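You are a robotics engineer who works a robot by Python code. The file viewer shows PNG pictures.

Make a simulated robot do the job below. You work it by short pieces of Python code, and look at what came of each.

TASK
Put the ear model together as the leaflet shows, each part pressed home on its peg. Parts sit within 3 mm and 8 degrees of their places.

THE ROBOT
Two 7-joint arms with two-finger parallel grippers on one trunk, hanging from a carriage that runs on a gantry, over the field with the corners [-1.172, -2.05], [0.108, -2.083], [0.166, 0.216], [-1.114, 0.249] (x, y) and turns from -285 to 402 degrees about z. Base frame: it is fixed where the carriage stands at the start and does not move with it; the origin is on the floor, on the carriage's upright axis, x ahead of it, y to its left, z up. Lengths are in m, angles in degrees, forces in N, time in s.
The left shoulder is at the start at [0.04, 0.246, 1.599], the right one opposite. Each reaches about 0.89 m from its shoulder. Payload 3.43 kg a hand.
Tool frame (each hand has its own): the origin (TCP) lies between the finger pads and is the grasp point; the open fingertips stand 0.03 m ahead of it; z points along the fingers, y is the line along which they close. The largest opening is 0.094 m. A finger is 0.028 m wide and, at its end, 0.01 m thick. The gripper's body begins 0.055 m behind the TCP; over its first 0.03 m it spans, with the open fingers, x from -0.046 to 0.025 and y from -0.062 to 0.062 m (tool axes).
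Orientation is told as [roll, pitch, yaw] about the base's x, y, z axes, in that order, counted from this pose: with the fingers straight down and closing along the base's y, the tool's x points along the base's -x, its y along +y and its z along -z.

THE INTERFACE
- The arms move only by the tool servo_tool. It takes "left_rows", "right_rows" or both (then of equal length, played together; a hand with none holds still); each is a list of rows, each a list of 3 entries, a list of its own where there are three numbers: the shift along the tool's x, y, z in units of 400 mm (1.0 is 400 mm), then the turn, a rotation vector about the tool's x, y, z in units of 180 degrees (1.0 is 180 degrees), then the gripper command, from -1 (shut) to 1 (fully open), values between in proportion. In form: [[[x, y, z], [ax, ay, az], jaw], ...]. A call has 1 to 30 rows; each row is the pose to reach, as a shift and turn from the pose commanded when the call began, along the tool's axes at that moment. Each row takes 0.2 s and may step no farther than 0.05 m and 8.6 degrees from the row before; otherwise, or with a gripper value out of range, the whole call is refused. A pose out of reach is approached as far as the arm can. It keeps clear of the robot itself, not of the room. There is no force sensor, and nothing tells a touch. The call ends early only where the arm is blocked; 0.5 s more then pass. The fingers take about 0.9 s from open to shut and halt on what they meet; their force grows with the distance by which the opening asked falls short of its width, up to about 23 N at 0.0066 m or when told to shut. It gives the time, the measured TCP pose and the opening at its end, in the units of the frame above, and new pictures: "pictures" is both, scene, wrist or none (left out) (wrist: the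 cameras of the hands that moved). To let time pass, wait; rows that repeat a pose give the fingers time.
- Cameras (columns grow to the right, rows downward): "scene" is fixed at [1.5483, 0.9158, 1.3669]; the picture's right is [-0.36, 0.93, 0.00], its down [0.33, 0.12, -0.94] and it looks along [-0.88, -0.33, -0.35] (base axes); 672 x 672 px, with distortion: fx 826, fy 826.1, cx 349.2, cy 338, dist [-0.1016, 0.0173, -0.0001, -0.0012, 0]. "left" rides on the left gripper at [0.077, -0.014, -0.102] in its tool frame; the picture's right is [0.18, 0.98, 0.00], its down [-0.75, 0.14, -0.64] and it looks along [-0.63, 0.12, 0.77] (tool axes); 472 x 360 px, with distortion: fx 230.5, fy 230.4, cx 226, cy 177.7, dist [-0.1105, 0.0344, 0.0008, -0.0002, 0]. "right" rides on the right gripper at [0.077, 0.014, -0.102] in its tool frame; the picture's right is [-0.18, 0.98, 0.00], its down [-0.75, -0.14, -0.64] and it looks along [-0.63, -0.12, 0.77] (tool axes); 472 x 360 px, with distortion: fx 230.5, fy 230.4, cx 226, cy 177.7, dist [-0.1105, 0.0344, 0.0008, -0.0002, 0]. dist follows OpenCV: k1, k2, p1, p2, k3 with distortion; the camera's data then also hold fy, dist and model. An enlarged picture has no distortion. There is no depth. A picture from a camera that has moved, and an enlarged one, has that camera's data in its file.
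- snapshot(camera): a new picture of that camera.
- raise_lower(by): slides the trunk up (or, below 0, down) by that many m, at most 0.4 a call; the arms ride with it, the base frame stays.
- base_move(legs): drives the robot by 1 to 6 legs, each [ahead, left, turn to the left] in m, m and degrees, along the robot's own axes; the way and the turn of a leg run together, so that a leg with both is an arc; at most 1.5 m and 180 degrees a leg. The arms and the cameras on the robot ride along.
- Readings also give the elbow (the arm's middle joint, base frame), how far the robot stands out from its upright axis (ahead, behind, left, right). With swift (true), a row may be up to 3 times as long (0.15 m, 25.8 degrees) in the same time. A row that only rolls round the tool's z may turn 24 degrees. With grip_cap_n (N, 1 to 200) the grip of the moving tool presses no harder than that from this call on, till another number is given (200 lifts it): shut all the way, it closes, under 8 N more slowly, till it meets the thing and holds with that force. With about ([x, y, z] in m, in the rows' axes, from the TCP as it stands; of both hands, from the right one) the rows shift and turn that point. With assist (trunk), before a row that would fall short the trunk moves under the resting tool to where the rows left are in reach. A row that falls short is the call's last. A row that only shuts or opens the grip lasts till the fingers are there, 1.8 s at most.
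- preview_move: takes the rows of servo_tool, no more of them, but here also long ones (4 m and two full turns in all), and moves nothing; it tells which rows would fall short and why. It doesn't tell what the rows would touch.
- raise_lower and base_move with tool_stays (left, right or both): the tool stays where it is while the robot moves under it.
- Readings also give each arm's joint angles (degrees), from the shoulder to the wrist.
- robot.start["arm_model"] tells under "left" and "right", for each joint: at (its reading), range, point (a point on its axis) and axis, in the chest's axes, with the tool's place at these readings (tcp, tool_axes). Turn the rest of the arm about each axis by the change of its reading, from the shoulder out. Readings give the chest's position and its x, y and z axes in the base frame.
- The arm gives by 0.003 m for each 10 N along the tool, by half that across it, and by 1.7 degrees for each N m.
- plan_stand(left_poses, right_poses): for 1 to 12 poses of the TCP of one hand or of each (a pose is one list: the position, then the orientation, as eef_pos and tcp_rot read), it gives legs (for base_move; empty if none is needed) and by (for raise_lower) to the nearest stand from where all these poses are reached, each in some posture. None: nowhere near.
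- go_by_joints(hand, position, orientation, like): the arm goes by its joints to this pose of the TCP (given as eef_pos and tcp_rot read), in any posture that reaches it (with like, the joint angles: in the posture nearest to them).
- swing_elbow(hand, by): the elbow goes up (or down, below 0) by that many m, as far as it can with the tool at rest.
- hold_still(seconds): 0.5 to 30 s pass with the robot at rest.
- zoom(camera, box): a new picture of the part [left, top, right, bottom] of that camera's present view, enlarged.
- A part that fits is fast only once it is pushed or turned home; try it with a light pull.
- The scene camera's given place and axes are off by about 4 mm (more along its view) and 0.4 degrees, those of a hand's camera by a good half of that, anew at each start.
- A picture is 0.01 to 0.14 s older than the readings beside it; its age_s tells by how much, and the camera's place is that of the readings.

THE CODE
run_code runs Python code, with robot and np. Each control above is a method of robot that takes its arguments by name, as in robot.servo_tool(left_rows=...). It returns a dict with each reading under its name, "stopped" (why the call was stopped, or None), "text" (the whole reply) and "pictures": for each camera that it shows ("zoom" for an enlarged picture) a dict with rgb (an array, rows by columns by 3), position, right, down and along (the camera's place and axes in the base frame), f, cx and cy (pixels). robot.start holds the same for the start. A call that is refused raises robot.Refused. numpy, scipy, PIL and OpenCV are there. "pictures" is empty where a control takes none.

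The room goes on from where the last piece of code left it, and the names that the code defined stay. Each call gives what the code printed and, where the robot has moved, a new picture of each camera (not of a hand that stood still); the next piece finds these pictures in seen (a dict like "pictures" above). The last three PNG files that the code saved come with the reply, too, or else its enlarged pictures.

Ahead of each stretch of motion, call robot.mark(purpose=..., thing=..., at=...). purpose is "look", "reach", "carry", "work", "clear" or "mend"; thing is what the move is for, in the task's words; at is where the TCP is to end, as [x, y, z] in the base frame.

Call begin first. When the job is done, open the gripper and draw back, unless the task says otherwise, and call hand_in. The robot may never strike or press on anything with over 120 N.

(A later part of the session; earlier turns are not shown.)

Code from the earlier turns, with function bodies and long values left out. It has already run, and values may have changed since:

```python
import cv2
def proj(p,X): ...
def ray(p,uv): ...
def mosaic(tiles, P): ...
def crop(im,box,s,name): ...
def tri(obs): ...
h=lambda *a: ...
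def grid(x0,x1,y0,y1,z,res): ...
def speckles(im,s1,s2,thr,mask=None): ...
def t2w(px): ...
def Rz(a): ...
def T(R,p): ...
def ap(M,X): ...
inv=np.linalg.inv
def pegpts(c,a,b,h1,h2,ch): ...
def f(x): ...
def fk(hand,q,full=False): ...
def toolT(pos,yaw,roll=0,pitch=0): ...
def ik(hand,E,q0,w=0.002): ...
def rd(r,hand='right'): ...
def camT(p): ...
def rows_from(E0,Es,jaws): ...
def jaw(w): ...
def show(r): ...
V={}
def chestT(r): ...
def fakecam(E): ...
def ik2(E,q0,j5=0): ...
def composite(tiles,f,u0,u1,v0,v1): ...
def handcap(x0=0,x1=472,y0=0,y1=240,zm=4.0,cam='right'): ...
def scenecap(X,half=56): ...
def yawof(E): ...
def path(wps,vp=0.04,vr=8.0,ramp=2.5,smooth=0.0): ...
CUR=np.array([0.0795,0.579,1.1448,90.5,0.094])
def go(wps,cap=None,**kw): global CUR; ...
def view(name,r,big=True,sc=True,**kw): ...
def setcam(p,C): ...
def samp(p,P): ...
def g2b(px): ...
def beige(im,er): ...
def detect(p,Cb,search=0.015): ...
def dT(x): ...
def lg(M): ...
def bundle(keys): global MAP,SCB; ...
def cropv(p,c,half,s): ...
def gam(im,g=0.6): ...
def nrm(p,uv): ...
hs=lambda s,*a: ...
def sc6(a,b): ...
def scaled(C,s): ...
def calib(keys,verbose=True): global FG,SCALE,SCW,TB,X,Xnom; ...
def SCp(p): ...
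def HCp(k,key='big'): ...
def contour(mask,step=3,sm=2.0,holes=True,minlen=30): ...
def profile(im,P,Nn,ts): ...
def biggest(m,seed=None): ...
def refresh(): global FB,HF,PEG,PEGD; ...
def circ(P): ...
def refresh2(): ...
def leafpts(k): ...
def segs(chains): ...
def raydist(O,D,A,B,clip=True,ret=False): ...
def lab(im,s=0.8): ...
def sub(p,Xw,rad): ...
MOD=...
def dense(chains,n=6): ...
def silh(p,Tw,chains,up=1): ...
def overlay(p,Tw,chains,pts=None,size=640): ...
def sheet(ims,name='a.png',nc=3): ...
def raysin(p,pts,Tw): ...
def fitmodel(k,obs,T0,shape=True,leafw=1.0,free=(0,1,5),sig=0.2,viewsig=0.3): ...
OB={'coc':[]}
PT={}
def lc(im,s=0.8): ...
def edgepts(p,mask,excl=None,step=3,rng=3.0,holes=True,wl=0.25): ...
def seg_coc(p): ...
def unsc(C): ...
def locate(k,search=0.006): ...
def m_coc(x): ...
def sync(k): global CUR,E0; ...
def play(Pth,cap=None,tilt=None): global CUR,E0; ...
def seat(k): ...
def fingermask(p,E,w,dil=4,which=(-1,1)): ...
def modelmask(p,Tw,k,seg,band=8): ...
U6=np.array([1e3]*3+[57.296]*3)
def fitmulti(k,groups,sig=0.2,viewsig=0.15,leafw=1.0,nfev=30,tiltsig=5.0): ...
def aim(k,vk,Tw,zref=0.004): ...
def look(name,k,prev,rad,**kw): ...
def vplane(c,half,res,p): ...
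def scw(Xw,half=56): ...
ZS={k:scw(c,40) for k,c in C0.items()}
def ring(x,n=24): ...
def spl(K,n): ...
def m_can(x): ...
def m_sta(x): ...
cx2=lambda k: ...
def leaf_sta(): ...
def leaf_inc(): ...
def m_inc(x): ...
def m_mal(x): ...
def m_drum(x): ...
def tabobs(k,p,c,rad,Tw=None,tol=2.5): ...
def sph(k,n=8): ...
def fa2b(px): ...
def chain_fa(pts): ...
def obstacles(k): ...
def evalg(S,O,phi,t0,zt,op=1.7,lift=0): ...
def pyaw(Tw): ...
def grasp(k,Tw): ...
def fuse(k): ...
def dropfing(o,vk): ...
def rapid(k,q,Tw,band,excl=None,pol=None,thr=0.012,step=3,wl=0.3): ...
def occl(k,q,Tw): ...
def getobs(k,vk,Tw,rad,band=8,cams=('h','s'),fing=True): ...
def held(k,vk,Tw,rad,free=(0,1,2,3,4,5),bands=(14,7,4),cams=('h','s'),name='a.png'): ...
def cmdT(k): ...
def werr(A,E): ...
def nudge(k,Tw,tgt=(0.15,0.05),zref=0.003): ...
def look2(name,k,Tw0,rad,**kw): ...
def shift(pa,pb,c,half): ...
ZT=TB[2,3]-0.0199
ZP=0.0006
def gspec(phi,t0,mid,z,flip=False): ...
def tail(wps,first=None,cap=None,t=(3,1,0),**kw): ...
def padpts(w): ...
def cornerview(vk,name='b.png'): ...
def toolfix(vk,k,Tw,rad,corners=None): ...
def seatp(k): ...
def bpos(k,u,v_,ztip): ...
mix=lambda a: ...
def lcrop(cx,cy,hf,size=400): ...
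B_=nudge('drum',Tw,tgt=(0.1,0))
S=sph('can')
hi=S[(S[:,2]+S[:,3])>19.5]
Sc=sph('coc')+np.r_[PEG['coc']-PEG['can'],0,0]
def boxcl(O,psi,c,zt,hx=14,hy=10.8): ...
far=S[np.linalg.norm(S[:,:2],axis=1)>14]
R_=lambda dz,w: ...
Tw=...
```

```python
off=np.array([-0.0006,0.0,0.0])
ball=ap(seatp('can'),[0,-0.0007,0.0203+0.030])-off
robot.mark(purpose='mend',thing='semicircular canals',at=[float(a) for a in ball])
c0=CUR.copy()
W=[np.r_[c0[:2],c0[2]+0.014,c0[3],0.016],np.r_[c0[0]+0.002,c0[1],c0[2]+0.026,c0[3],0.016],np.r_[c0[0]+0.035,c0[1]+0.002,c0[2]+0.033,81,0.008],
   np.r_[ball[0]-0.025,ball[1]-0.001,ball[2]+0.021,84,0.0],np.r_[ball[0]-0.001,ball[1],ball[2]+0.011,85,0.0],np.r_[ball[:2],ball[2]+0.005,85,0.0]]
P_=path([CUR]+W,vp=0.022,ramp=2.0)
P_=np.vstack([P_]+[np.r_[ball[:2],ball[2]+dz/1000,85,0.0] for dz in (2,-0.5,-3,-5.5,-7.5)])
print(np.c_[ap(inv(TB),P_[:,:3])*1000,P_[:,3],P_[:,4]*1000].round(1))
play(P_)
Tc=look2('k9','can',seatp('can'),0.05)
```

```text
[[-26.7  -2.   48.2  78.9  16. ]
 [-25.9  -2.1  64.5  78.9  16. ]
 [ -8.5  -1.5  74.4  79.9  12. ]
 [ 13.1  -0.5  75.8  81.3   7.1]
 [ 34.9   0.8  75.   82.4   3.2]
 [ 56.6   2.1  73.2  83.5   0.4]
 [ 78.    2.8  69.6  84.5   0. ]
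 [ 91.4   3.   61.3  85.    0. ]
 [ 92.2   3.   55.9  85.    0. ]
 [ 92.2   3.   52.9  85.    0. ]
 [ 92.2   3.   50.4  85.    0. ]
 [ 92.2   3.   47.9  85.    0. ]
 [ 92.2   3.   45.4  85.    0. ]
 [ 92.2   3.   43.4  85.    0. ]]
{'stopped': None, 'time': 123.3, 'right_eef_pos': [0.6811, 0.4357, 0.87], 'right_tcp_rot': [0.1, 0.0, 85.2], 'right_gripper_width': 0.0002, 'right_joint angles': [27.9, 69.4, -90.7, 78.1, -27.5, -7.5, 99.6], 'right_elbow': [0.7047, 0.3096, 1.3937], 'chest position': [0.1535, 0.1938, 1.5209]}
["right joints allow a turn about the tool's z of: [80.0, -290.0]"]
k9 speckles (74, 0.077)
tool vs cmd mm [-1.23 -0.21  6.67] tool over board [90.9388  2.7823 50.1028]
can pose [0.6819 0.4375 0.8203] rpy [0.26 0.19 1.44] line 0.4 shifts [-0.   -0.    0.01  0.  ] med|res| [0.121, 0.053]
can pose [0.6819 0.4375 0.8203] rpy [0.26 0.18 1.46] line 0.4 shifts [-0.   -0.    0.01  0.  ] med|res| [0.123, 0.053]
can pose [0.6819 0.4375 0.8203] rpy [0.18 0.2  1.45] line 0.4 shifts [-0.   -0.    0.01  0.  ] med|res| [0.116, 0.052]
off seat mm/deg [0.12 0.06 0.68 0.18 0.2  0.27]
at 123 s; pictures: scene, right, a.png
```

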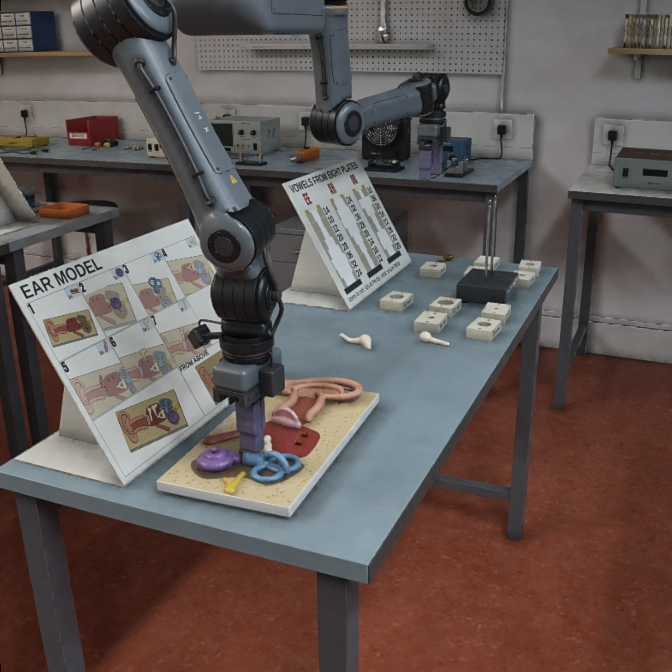

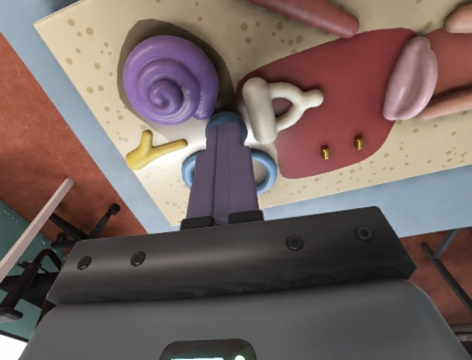

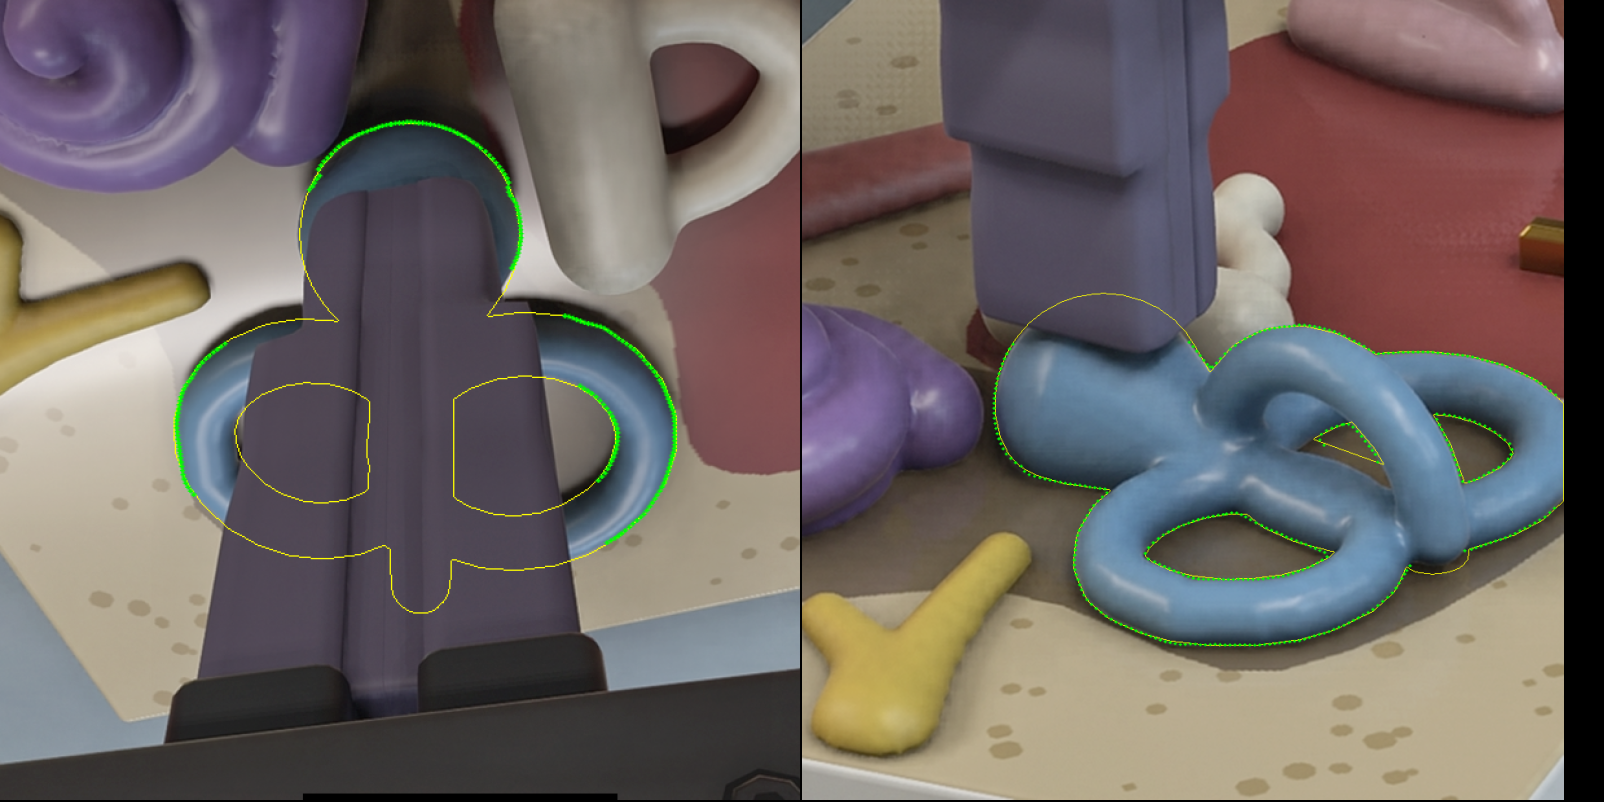

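```python
V['k9b']=dict(V['k9']); V['k9b']['sc']=scenecap(seat('drum')[:3,3]+[0.02,0,0.01])
Td=held('drum','k9b',seatp('drum'),0.035)
from PIL import Image
z=robot.zoom(camera='scene',box=[105,385,205,465])['pictures']['zoom']['rgb']
z2=robot.zoom(camera='scene',box=[95,335,225,425])['pictures']['zoom']['rgb']
print(z.shape,z2.shape)
Image.fromarray(z).save('b.png'); Image.fromarray(z2).save('c.png')
```

```text
drum pose [0.5627 0.4309 0.8202] rpy [-0.1   0.06  1.67] line 0.4 shifts [-0.   -0.    0.   -0.01] med|res| [0.042, 0.071]
drum pose [0.5627 0.4309 0.8202] rpy [-0.11  0.06  1.68] line 0.4 shifts [-0.   -0.    0.   -0.01] med|res| [0.041, 0.068]
drum pose [0.5627 0.4309 0.8202] rpy [-0.14  0.06  1.69] line 0.4 shifts [-0.   -0.    0.   -0.01] med|res| [0.041, 0.069]
off seat mm/deg [-0.14  0.13  0.59 -0.14  0.06  0.51]
(672, 672, 3) (672, 672, 3)
at 123 s; pictures: a.png, b.png, c.png
```

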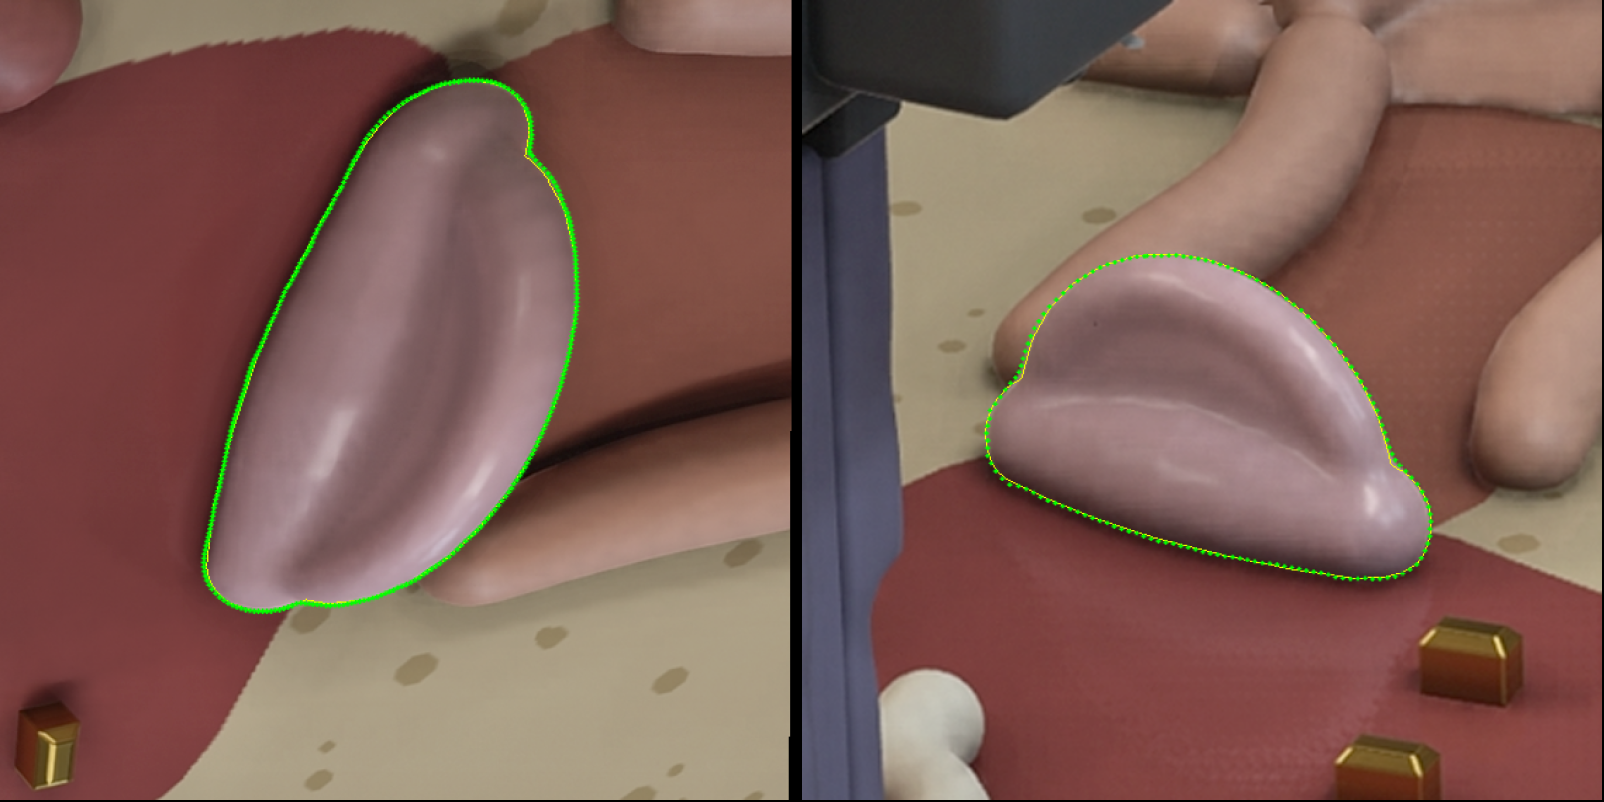

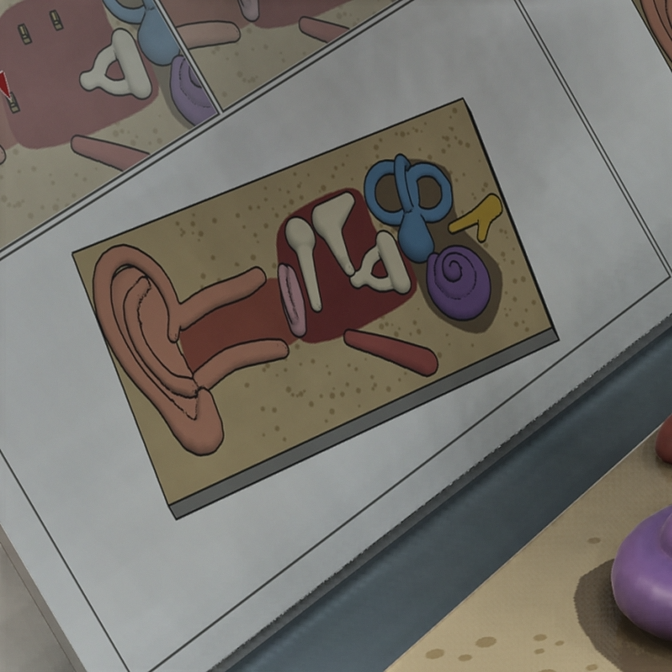

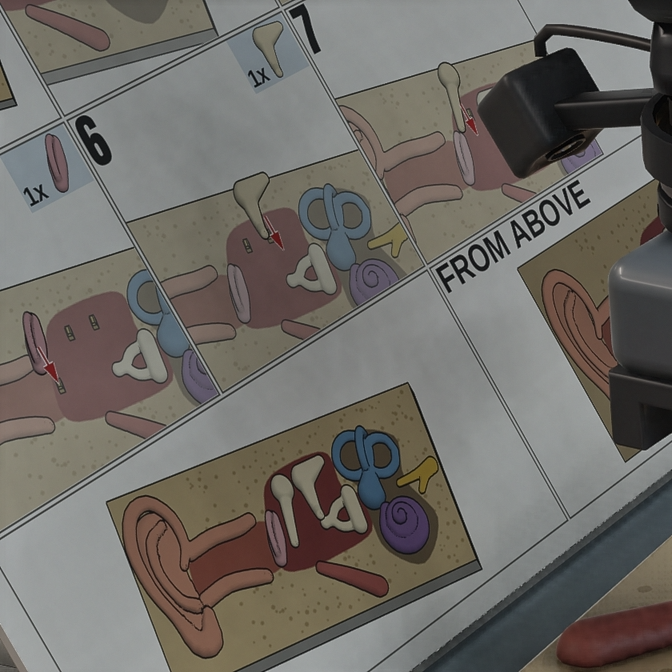

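```python
print(ZT,TB[2,3])
ims=[]
for k in ('inc','mal'):
    PT[k][2,3]=ZT+ZP
    c=ap(PT[k],MOD[k]['c']); ZS[k]=scenecap(c)
    print(k,[(o[0]['position'].round(3),len(o[1]),o[0]['rgb'].shape) for o in OB[k]])
    for vk in V:
        if 'big' in V[vk] and 'Et' in V[vk]:
            p=HCp(vk); d=(c-p['position'])@p['along']; u=proj(p,c)
            if d>0 and 0<u[0]<p['rgb'].shape[1] and 0<u[1]<p['rgb'].shape[0] and p['rgb'][int(u[1]),int(u[0])].max()>0: print('  ',vk,round(np.linalg.norm(c-p['position']),3),u.round(),p['rgb'][int(u[1]),int(u[0])],V[vk].get('det') is not None)
    ims.append(overlay(sub(SCp(ZS[k]),c,0.05),PT[k],MOD[k]['f'](MOD[k]['x']),None,798))
sheet(ims)
```

```text
0.7996341231674261 0.8196517210431009
inc [(array([1.552, 0.912, 1.367]), 210, (482, 482, 3)), (array([0.27 , 0.47 , 0.978]), 266, (608, 608, 3))]
   k1 0.208 [1531.  499.] [122 117 106] False
mal [(array([1.552, 0.912, 1.367]), 176, (480, 480, 3)), (array([0.066, 0.501, 1.242]), 147, (273, 286, 3))]
   r0 0.437 [897. 132.] [161 159 150] False
   k1 0.241 [954. 863.] [187 183 172] False
at 123 s; pictures: a.png
```

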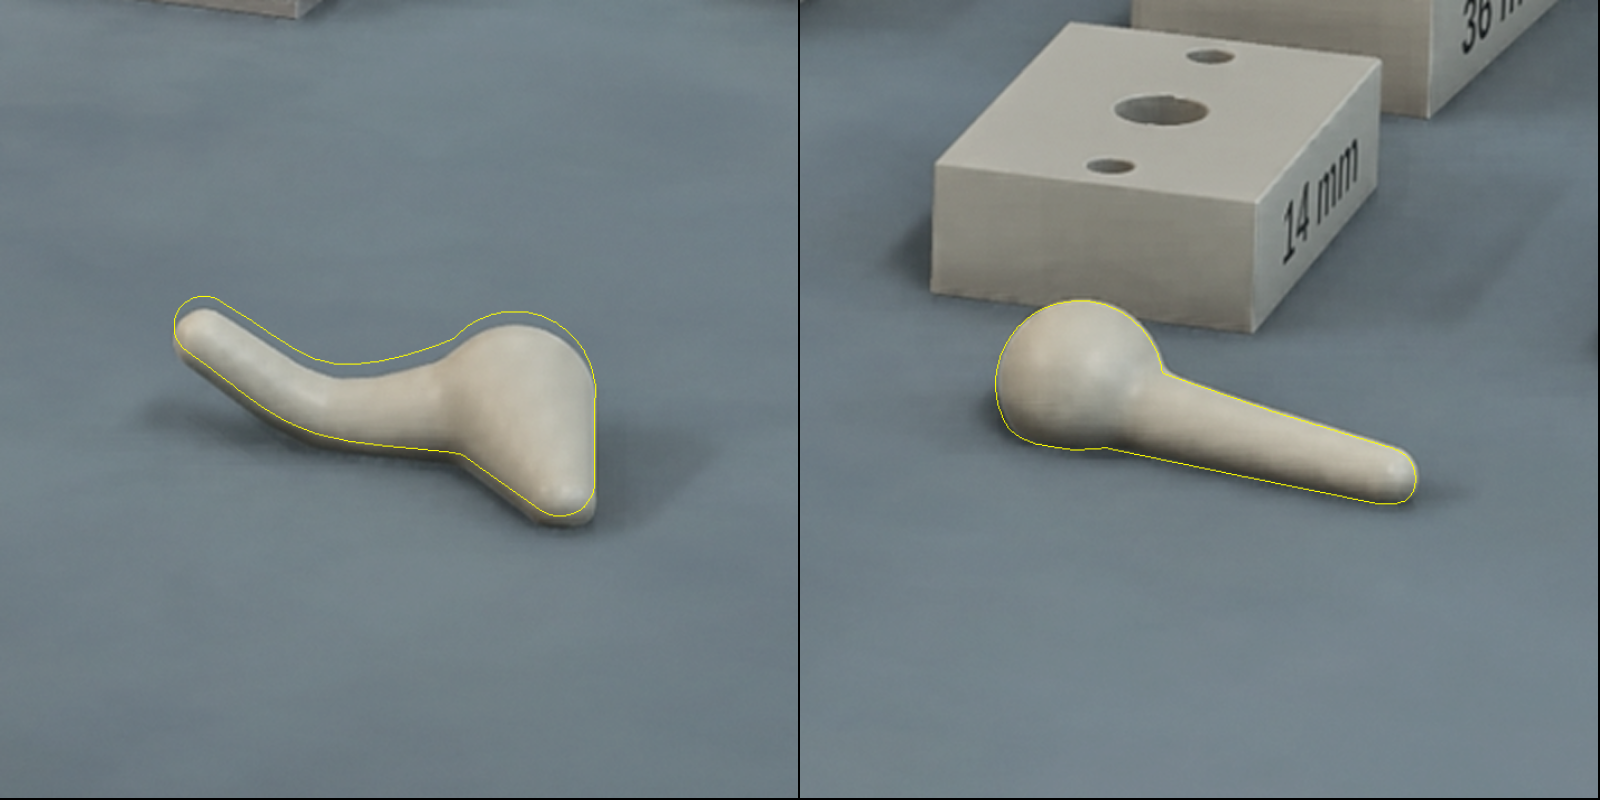

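```python
k='inc'; c=ap(PT[k],MOD[k]['c'])
xi_old=MOD[k]['x'].copy()
MOD[k]['x'][2::4]-=1.8
def rp(k,p,Tw,rad,band,pol=[1,-1,0.6]):
    q=sub(p,ap(Tw,MOD[k]['c']),rad); return q,rapid(k,q,Tw,band,None,pol)
o1=tabobs(k,SCp(ZS[k]),c,0.045); o2=tabobs(k,HCp('k1'),c,0.05)
print(MOD[k]['x0'].round(1),MOD[k]['sx'])
PT[k]=fitmulti(k,[([o1,o2],PT[k],(0,1,5))],nfev=40,viewsig=0.1)[0]
print(MOD[k]['x'].round(2).reshape(-1,4))
sheet([overlay(q,PT[k],MOD[k]['f'](MOD[k]['x']),pts,798) for q,pts in (o1,o2)])
```

```text
[  0.    0.    8.   12.    1.    0.5   8.   11.   25.   12.5   5.    4.8   0.   -4.    8.    8.5   1.  -16.    7.    6.8   2.  -27.    7.    5.5   3.5 -37.
  12.    4.8   4.5 -44.   18.    4.2] 2.5
inc cost 62.1 line 0.77 med [0.088, 0.047, 0.055]
   [0.1598 0.407  0.8002] [0.   0.   8.33] [-0.22 -0.02 -0.05 -0.  ]
[[ -0.17  -0.04   6.56  11.82]
 [  2.53   1.13   6.55  11.12]
 [ 24.14  11.73   1.51   5.12]
 [  0.4   -5.38   5.34   9.13]
 [  0.85 -15.73   3.63   6.98]
 [  1.55 -26.99   3.83   5.44]
 [  2.9  -36.31   8.68   4.79]
 [  4.55 -44.96  15.2    4.41]]
at 123 s; pictures: a.png
```

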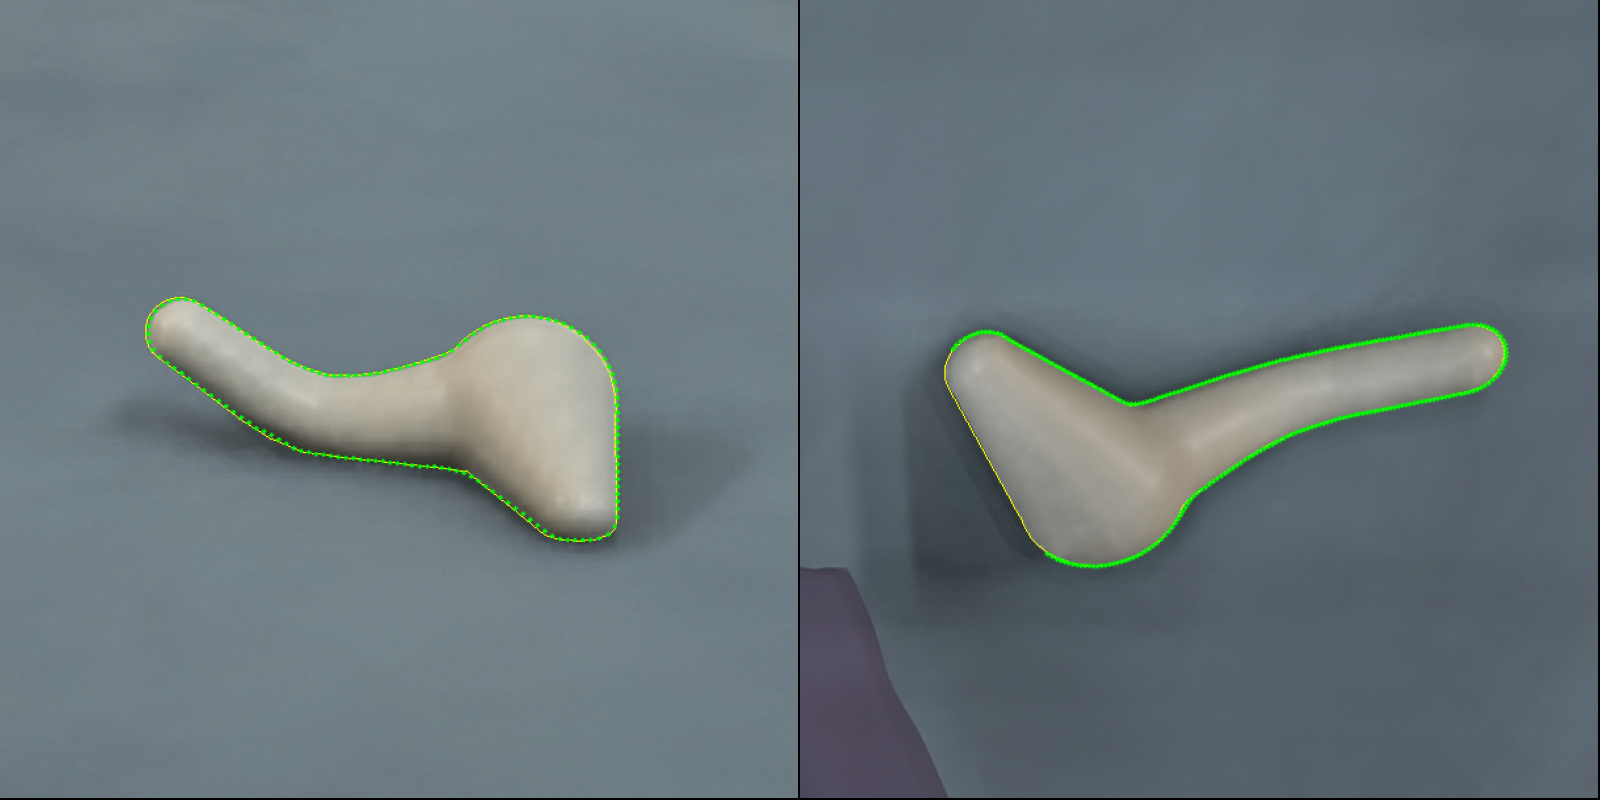

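```python
OB['inc']=[o1,o2]
S=sph('inc'); O=obstacles('inc')
res=[]
for phi in range(-20,50,2):
    for t0 in range(-34,10,1):
        for zt in (2.0,):
            e=evalg(S,O,phi,t0,zt,op=2.0)
            if e and e['ang']<28 and min(e['cl'])>1.0: res.append(e)
print(len(res))
for e in sorted(res,key=lambda e:(e['phi'],e['t0']))[::max(1,len(res)//60)]: print({a:(float(b) if np.isscalar(b) else [float(x) for x in b]) for a,b in e.items()})
# top view
im=np.full((900,1200,3),255,np.uint8); sc=7
def P2(x,y): return (int(600+x*sc),int(350-y*sc))
for s in O[np.argsort(O[:,2]+O[:,3])]:
    g=int(np.clip(230-6*(s[2]+s[3]),0,255)); cv2.circle(im,P2(s[0],s[1]),max(1,int(s[3]*sc)),(g,g,255),-1)
for s in S: cv2.circle(im,P2(s[0],s[1]),int(s[3]*sc),(0,160,0),1)
for s in sph('mal')+np.r_[PEG['mal']-PEG['inc'],0,0]: cv2.circle(im,P2(s[0],s[1]),int(s[3]*sc),(200,160,0),1)
Image.fromarray(im).save('b.png'); TOPV=im
```

```text
0
at 123 s; pictures: b.png
```

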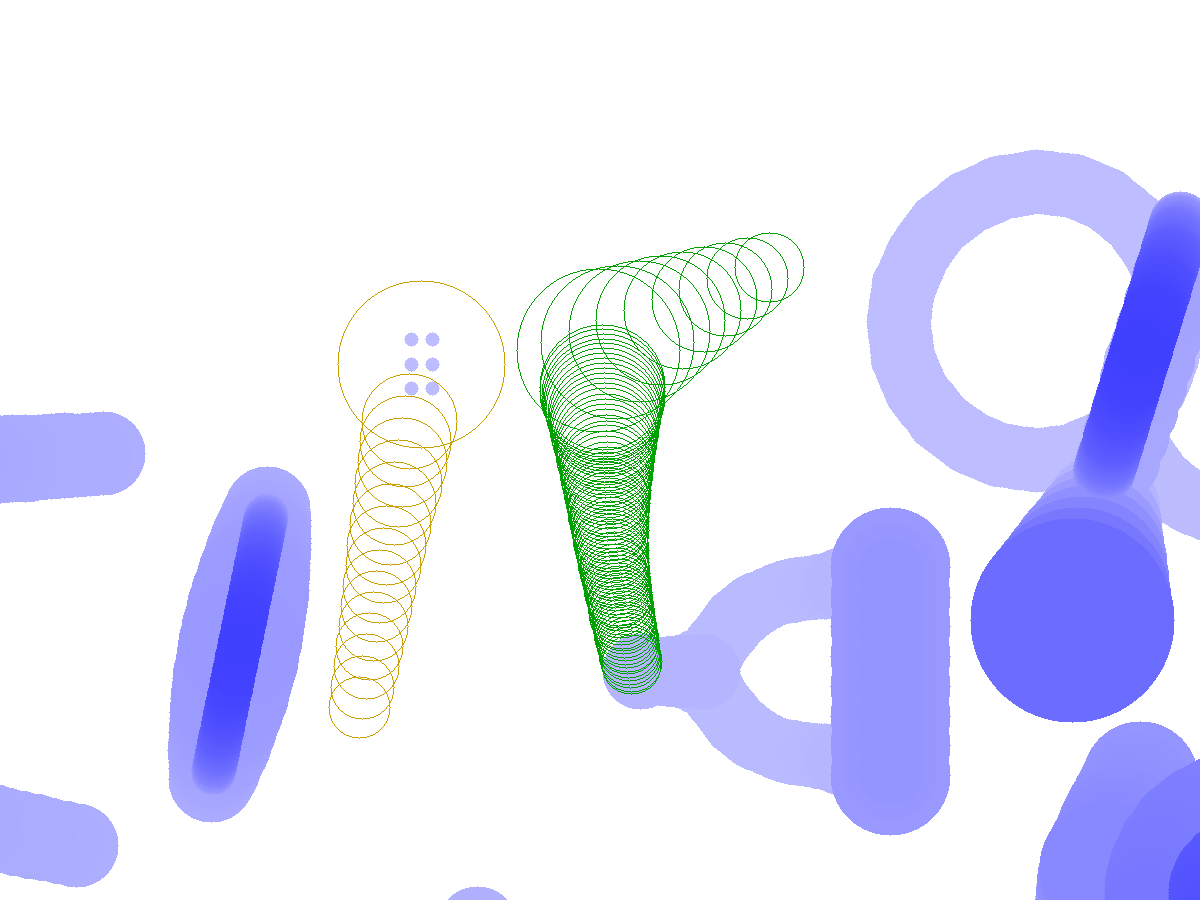

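```python
S=sph('inc',16); O=obstacles('inc'); O=O[np.linalg.norm(O[:,:2]-[5,-15],axis=1)<75]
res=[]
for phi in range(-90,90,3):
    for t0 in range(-40,41,1):
        for zt in (1.5,4.0):
            e=evalg(S,O,phi,t0,zt,op=1.7,lift=0)
            if e and e['ang']<35 and min(e['cl'])>-3.5: res.append(e)
print(len(res))
fm=lambda e:' '.join(f"{a}={float(b) if np.isscalar(b) else [float(x) for x in b]}" for a,b in e.items())
best={}
for e in res:
    key=(e['phi'],e['zt'],int(e['w']//8)); s=min(min(e['cl']),3)-max(0,e['ang']-12)*0.2
    if key not in best or s>best[key][0]: best[key]=(s,e)
for key in sorted(best):
    if best[key][0]>-3: print(round(best[key][0],1),fm(best[key][1]))
```

```text
1168
-1.7 phi=-90.0 t0=-10.0 zt=1.5 w=62.1 mid=18.3 ang=11.6 cl=[-1.7, 10.3] edge=[-0.5, -1.4] ct=[4.0, 4.0] cz=[15.2, 5.9]
-1.5 phi=-90.0 t0=-10.0 zt=4.0 w=62.1 mid=18.3 ang=11.6 cl=[-1.5, 10.3] edge=[-0.5, -1.4] ct=[4.0, 4.0] cz=[15.2, 5.9]
-2.1 phi=-87.0 t0=-11.0 zt=1.5 w=61.8 mid=18.6 ang=10.5 cl=[-2.1, 8.6] edge=[0.8, -1.1] ct=[2.2, 3.0] cz=[15.2, 6.2]
-1.9 phi=-87.0 t0=-11.0 zt=4.0 w=61.8 mid=18.6 ang=10.5 cl=[-1.9, 8.6] edge=[0.8, -1.1] ct=[2.2, 3.0] cz=[15.2, 6.2]
-2.1 phi=-84.0 t0=-15.0 zt=1.5 w=61.3 mid=18.9 ang=13.4 cl=[-1.8, 6.5] edge=[-0.8, -0.8] ct=[-1.0, -1.0] cz=[15.2, 6.6]
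-1.9 phi=-84.0 t0=-15.0 zt=4.0 w=61.3 mid=18.9 ang=13.4 cl=[-1.6, 6.5] edge=[-0.8, -0.8] ct=[-1.0, -1.0] cz=[15.2, 6.6]
-2.3 phi=-81.0 t0=-16.0 zt=1.5 w=61.2 mid=18.9 ang=12.3 cl=[-2.2, 5.0] edge=[0.5, -1.8] ct=[-2.5, -2.0] cz=[15.2, 6.6]
-2.0 phi=-81.0 t0=-15.0 zt=4.0 w=61.3 mid=18.9 ang=9.7 cl=[-2.0, 5.1] edge=[1.5, -0.8] ct=[-2.5, -1.0] cz=[15.2, 6.6]
-2.3 phi=-78.0 t0=22.0 zt=1.5 w=20.9 mid=-1.2 ang=31.2 cl=[1.5, 9.0] edge=[-5.3, 0.9] ct=[8.0, 8.9] cz=[6.5, 5.2]
-2.5 phi=-78.0 t0=-15.0 zt=1.5 w=61.1 mid=18.8 ang=11.1 cl=[-2.5, 3.8] edge=[3.9, -0.8] ct=[-4.9, -1.0] cz=[15.2, 6.6]
-2.0 phi=-78.0 t0=22.0 zt=4.0 w=20.9 mid=-1.2 ang=31.2 cl=[1.8, 9.1] edge=[-5.3, 0.9] ct=[8.0, 8.9] cz=[6.5, 5.2]
-2.2 phi=-78.0 t0=-15.0 zt=4.0 w=61.1 mid=18.8 ang=11.1 cl=[-2.2, 3.8] edge=[3.9, -0.8] ct=[-4.9, -1.0] cz=[15.2, 6.6]
-0.2 phi=-75.0 t0=21.0 zt=1.5 w=21.1 mid=-0.7 ang=22.6 cl=[1.9, 11.2] edge=[-4.3, -1.1] ct=[7.0, 7.0] cz=[6.5, 5.9]
0.1 phi=-75.0 t0=21.0 zt=4.0 w=21.1 mid=-0.7 ang=22.6 cl=[2.2, 11.3] edge=[-4.3, -1.1] ct=[7.0, 7.0] cz=[6.5, 5.9]
-0.9 phi=-72.0 t0=21.0 zt=1.5 w=21.0 mid=-0.5 ang=22.5 cl=[1.2, 12.6] edge=[-4.2, -1.1] ct=[7.0, 7.0] cz=[6.5, 5.9]
-0.6 phi=-72.0 t0=21.0 zt=4.0 w=21.0 mid=-0.5 ang=22.5 cl=[1.5, 12.7] edge=[-4.2, -1.1] ct=[7.0, 7.0] cz=[6.5, 5.9]
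0.4 phi=-69.0 t0=20.0 zt=1.5 w=21.4 mid=-0.2 ang=16.9 cl=[1.4, 14.9] edge=[-3.2, -1.6] ct=[6.0, 6.0] cz=[6.5, 6.2]
0.7 phi=-69.0 t0=20.0 zt=4.0 w=21.4 mid=-0.2 ang=16.9 cl=[1.7, 15.0] edge=[-3.2, -1.6] ct=[6.0, 6.0] cz=[6.5, 6.2]
-0.7 phi=-66.0 t0=20.0 zt=1.5 w=21.3 mid=-0.0 ang=16.9 cl=[0.3, 16.4] edge=[-3.2, -1.6] ct=[6.0, 6.0] cz=[6.5, 6.2]
-0.3 phi=-66.0 t0=20.0 zt=4.0 w=21.3 mid=-0.0 ang=16.9 cl=[0.7, 16.5] edge=[-3.2, -1.6] ct=[6.0, 6.0] cz=[6.5, 6.2]
0.2 phi=-63.0 t0=19.0 zt=1.5 w=21.8 mid=0.1 ang=11.6 cl=[0.2, 18.9] edge=[-2.2, -2.2] ct=[5.0, 5.0] cz=[6.5, 6.5]
-2.7 phi=-63.0 t0=31.0 zt=4.0 w=15.6 mid=0.3 ang=10.2 cl=[-2.7, 10.5] edge=[-1.4, -1.4] ct=[17.0, 17.0] cz=[4.0, 4.0]
0.6 phi=-63.0 t0=19.0 zt=4.0 w=21.8 mid=0.1 ang=11.6 cl=[0.6, 18.9] edge=[-2.2, -2.2] ct=[5.0, 5.0] cz=[6.5, 6.5]
-2.8 phi=-60.0 t0=20.0 zt=1.5 w=21.3 mid=0.3 ang=17.0 cl=[-1.8, 19.7] edge=[-1.6, -3.2] ct=[6.0, 6.0] cz=[6.2, 6.5]
-2.2 phi=-60.0 t0=20.0 zt=4.0 w=21.3 mid=0.3 ang=17.0 cl=[-1.2, 19.8] edge=[-1.6, -3.2] ct=[6.0, 6.0] cz=[6.2, 6.5]
-2.6 phi=-57.0 t0=18.0 zt=1.5 w=22.6 mid=0.2 ang=20.7 cl=[-0.9, 22.3] edge=[-1.3, -4.2] ct=[4.0, 4.0] cz=[6.5, 6.6]
-2.1 phi=-57.0 t0=18.0 zt=4.0 w=22.6 mid=0.2 ang=20.7 cl=[-0.4, 22.3] edge=[-1.3, -4.2] ct=[4.0, 4.0] cz=[6.5, 6.6]
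-1.4 phi=-54.0 t0=17.0 zt=1.5 w=23.1 mid=0.1 ang=15.5 cl=[-0.7, 20.5] edge=[-0.3, -3.2] ct=[3.0, 3.0] cz=[6.5, 6.6]
-0.9 phi=-54.0 t0=17.0 zt=4.0 w=23.1 mid=0.1 ang=15.5 cl=[-0.2, 20.5] edge=[-0.3, -3.2] ct=[3.0, 3.0] cz=[6.5, 6.6]
-1.7 phi=-51.0 t0=17.0 zt=1.5 w=23.3 mid=0.2 ang=15.5 cl=[-1.0, 19.7] edge=[-0.3, -3.2] ct=[3.0, 3.0] cz=[6.5, 6.6]
-1.2 phi=-51.0 t0=17.0 zt=4.0 w=23.3 mid=0.2 ang=15.5 cl=[-0.5, 19.7] edge=[-0.3, -3.2] ct=[3.0, 3.0] cz=[6.5, 6.6]
-2.3 phi=15.0 t0=16.0 zt=1.5 w=43.3 mid=9.8 ang=15.3 cl=[-1.6, -1.0] edge=[3.1, -2.0] ct=[5.1, 2.0] cz=[1.5, 6.6]
-1.0 phi=18.0 t0=15.0 zt=1.5 w=43.7 mid=9.9 ang=10.6 cl=[-0.9, -1.0] edge=[2.7, -1.0] ct=[3.7, 1.0] cz=[1.5, 6.6]
-1.0 phi=21.0 t0=13.0 zt=1.5 w=43.9 mid=9.9 ang=7.2 cl=[-0.8, -1.0] edge=[3.3, 1.0] ct=[2.3, 0.0] cz=[1.5, 6.6]
-1.0 phi=24.0 t0=11.0 zt=1.5 w=43.9 mid=10.0 ang=6.7 cl=[-0.7, -1.0] edge=[3.9, 3.0] ct=[0.9, 0.0] cz=[1.5, 6.6]
-1.0 phi=27.0 t0=9.0 zt=1.5 w=43.9 mid=10.0 ang=6.6 cl=[-0.6, -1.0] edge=[4.5, 5.0] ct=[-0.5, 0.0] cz=[1.5, 6.6]
-1.0 phi=30.0 t0=9.0 zt=1.5 w=43.9 mid=10.0 ang=7.0 cl=[1.4, -1.0] edge=[3.1, 5.0] ct=[-1.9, 0.0] cz=[1.5, 6.6]
-1.0 phi=33.0 t0=10.0 zt=1.5 w=43.7 mid=9.9 ang=7.9 cl=[4.4, -1.0] edge=[0.7, 4.1] ct=[-3.3, 0.1] cz=[1.5, 6.6]
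-2.7 phi=36.0 t0=10.0 zt=1.5 w=43.8 mid=9.6 ang=20.6 cl=[6.6, -1.0] edge=[-0.7, -2.9] ct=[-4.0, -4.0] cz=[1.5, 4.9]
-1.8 phi=60.0 t0=-13.0 zt=1.5 w=68.4 mid=-6.9 ang=14.6 cl=[0.8, -1.3] edge=[12.0, 0.6] ct=[-15.0, -26.4] cz=[1.5, 15.2]
-1.5 phi=63.0 t0=-11.0 zt=1.5 w=68.9 mid=-7.9 ang=13.1 cl=[4.6, -1.3] edge=[8.8, 0.5] ct=[-16.2, -24.5] cz=[1.5, 15.2]
-1.4 phi=66.0 t0=-9.0 zt=1.5 w=69.3 mid=-9.0 ang=11.9 cl=[8.2, -1.4] edge=[5.7, 0.6] ct=[-17.3, -22.4] cz=[1.5, 15.2]
-1.3 phi=69.0 t0=-6.0 zt=1.5 w=69.5 mid=-10.0 ang=12.7 cl=[12.6, -1.2] edge=[1.7, -0.4] ct=[-18.3, -20.0] cz=[1.5, 15.2]
-1.6 phi=72.0 t0=-5.0 zt=1.5 w=69.5 mid=-11.0 ang=12.0 cl=[14.9, -1.6] edge=[-0.3, 0.8] ct=[-19.0, -18.2] cz=[1.5, 15.2]
-1.8 phi=75.0 t0=-14.0 zt=1.5 w=69.4 mid=-12.0 ang=11.7 cl=[7.2, -1.8] edge=[7.7, 12.0] ct=[-20.3, -16.0] cz=[1.5, 15.2]
-1.9 phi=78.0 t0=-11.0 zt=1.5 w=69.1 mid=-12.9 ang=12.7 cl=[11.3, -1.8] edge=[3.8, 11.2] ct=[-21.2, -13.8] cz=[1.5, 15.2]
-2.3 phi=81.0 t0=-8.0 zt=1.5 w=68.6 mid=-13.8 ang=14.2 cl=[15.3, -1.9] edge=[-0.0, 10.5] ct=[-22.0, -11.5] cz=[1.5, 15.2]
-2.8 phi=84.0 t0=6.0 zt=1.5 w=63.3 mid=-16.8 ang=19.5 cl=[15.4, -1.3] edge=[-2.6, -1.2] ct=[-8.0, -8.0] cz=[4.5, 15.2]
-2.9 phi=84.0 t0=4.0 zt=1.5 w=64.1 mid=-16.6 ang=17.0 cl=[16.5, -1.9] edge=[-1.9, 0.8] ct=[-10.0, -9.2] cz=[4.2, 15.2]
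-2.6 phi=84.0 t0=6.0 zt=4.0 w=63.3 mid=-16.8 ang=19.5 cl=[15.4, -1.1] edge=[-2.6, -1.2] ct=[-8.0, -8.0] cz=[4.5, 15.2]
-2.7 phi=84.0 t0=4.0 zt=4.0 w=64.1 mid=-16.6 ang=17.0 cl=[16.5, -1.7] edge=[-1.9, 0.8] ct=[-10.0, -9.2] cz=[4.2, 15.2]
-2.2 phi=87.0 t0=8.0 zt=1.5 w=62.7 mid=-17.6 ang=15.5 cl=[12.6, -1.5] edge=[-2.1, -0.9] ct=[-6.0, -6.0] cz=[5.2, 15.2]
-2.0 phi=87.0 t0=8.0 zt=4.0 w=62.7 mid=-17.6 ang=15.5 cl=[12.6, -1.3] edge=[-2.1, -0.9] ct=[-6.0, -6.0] cz=[5.2, 15.2]
at 123 s; pictures: none, as the robot has not moved
```

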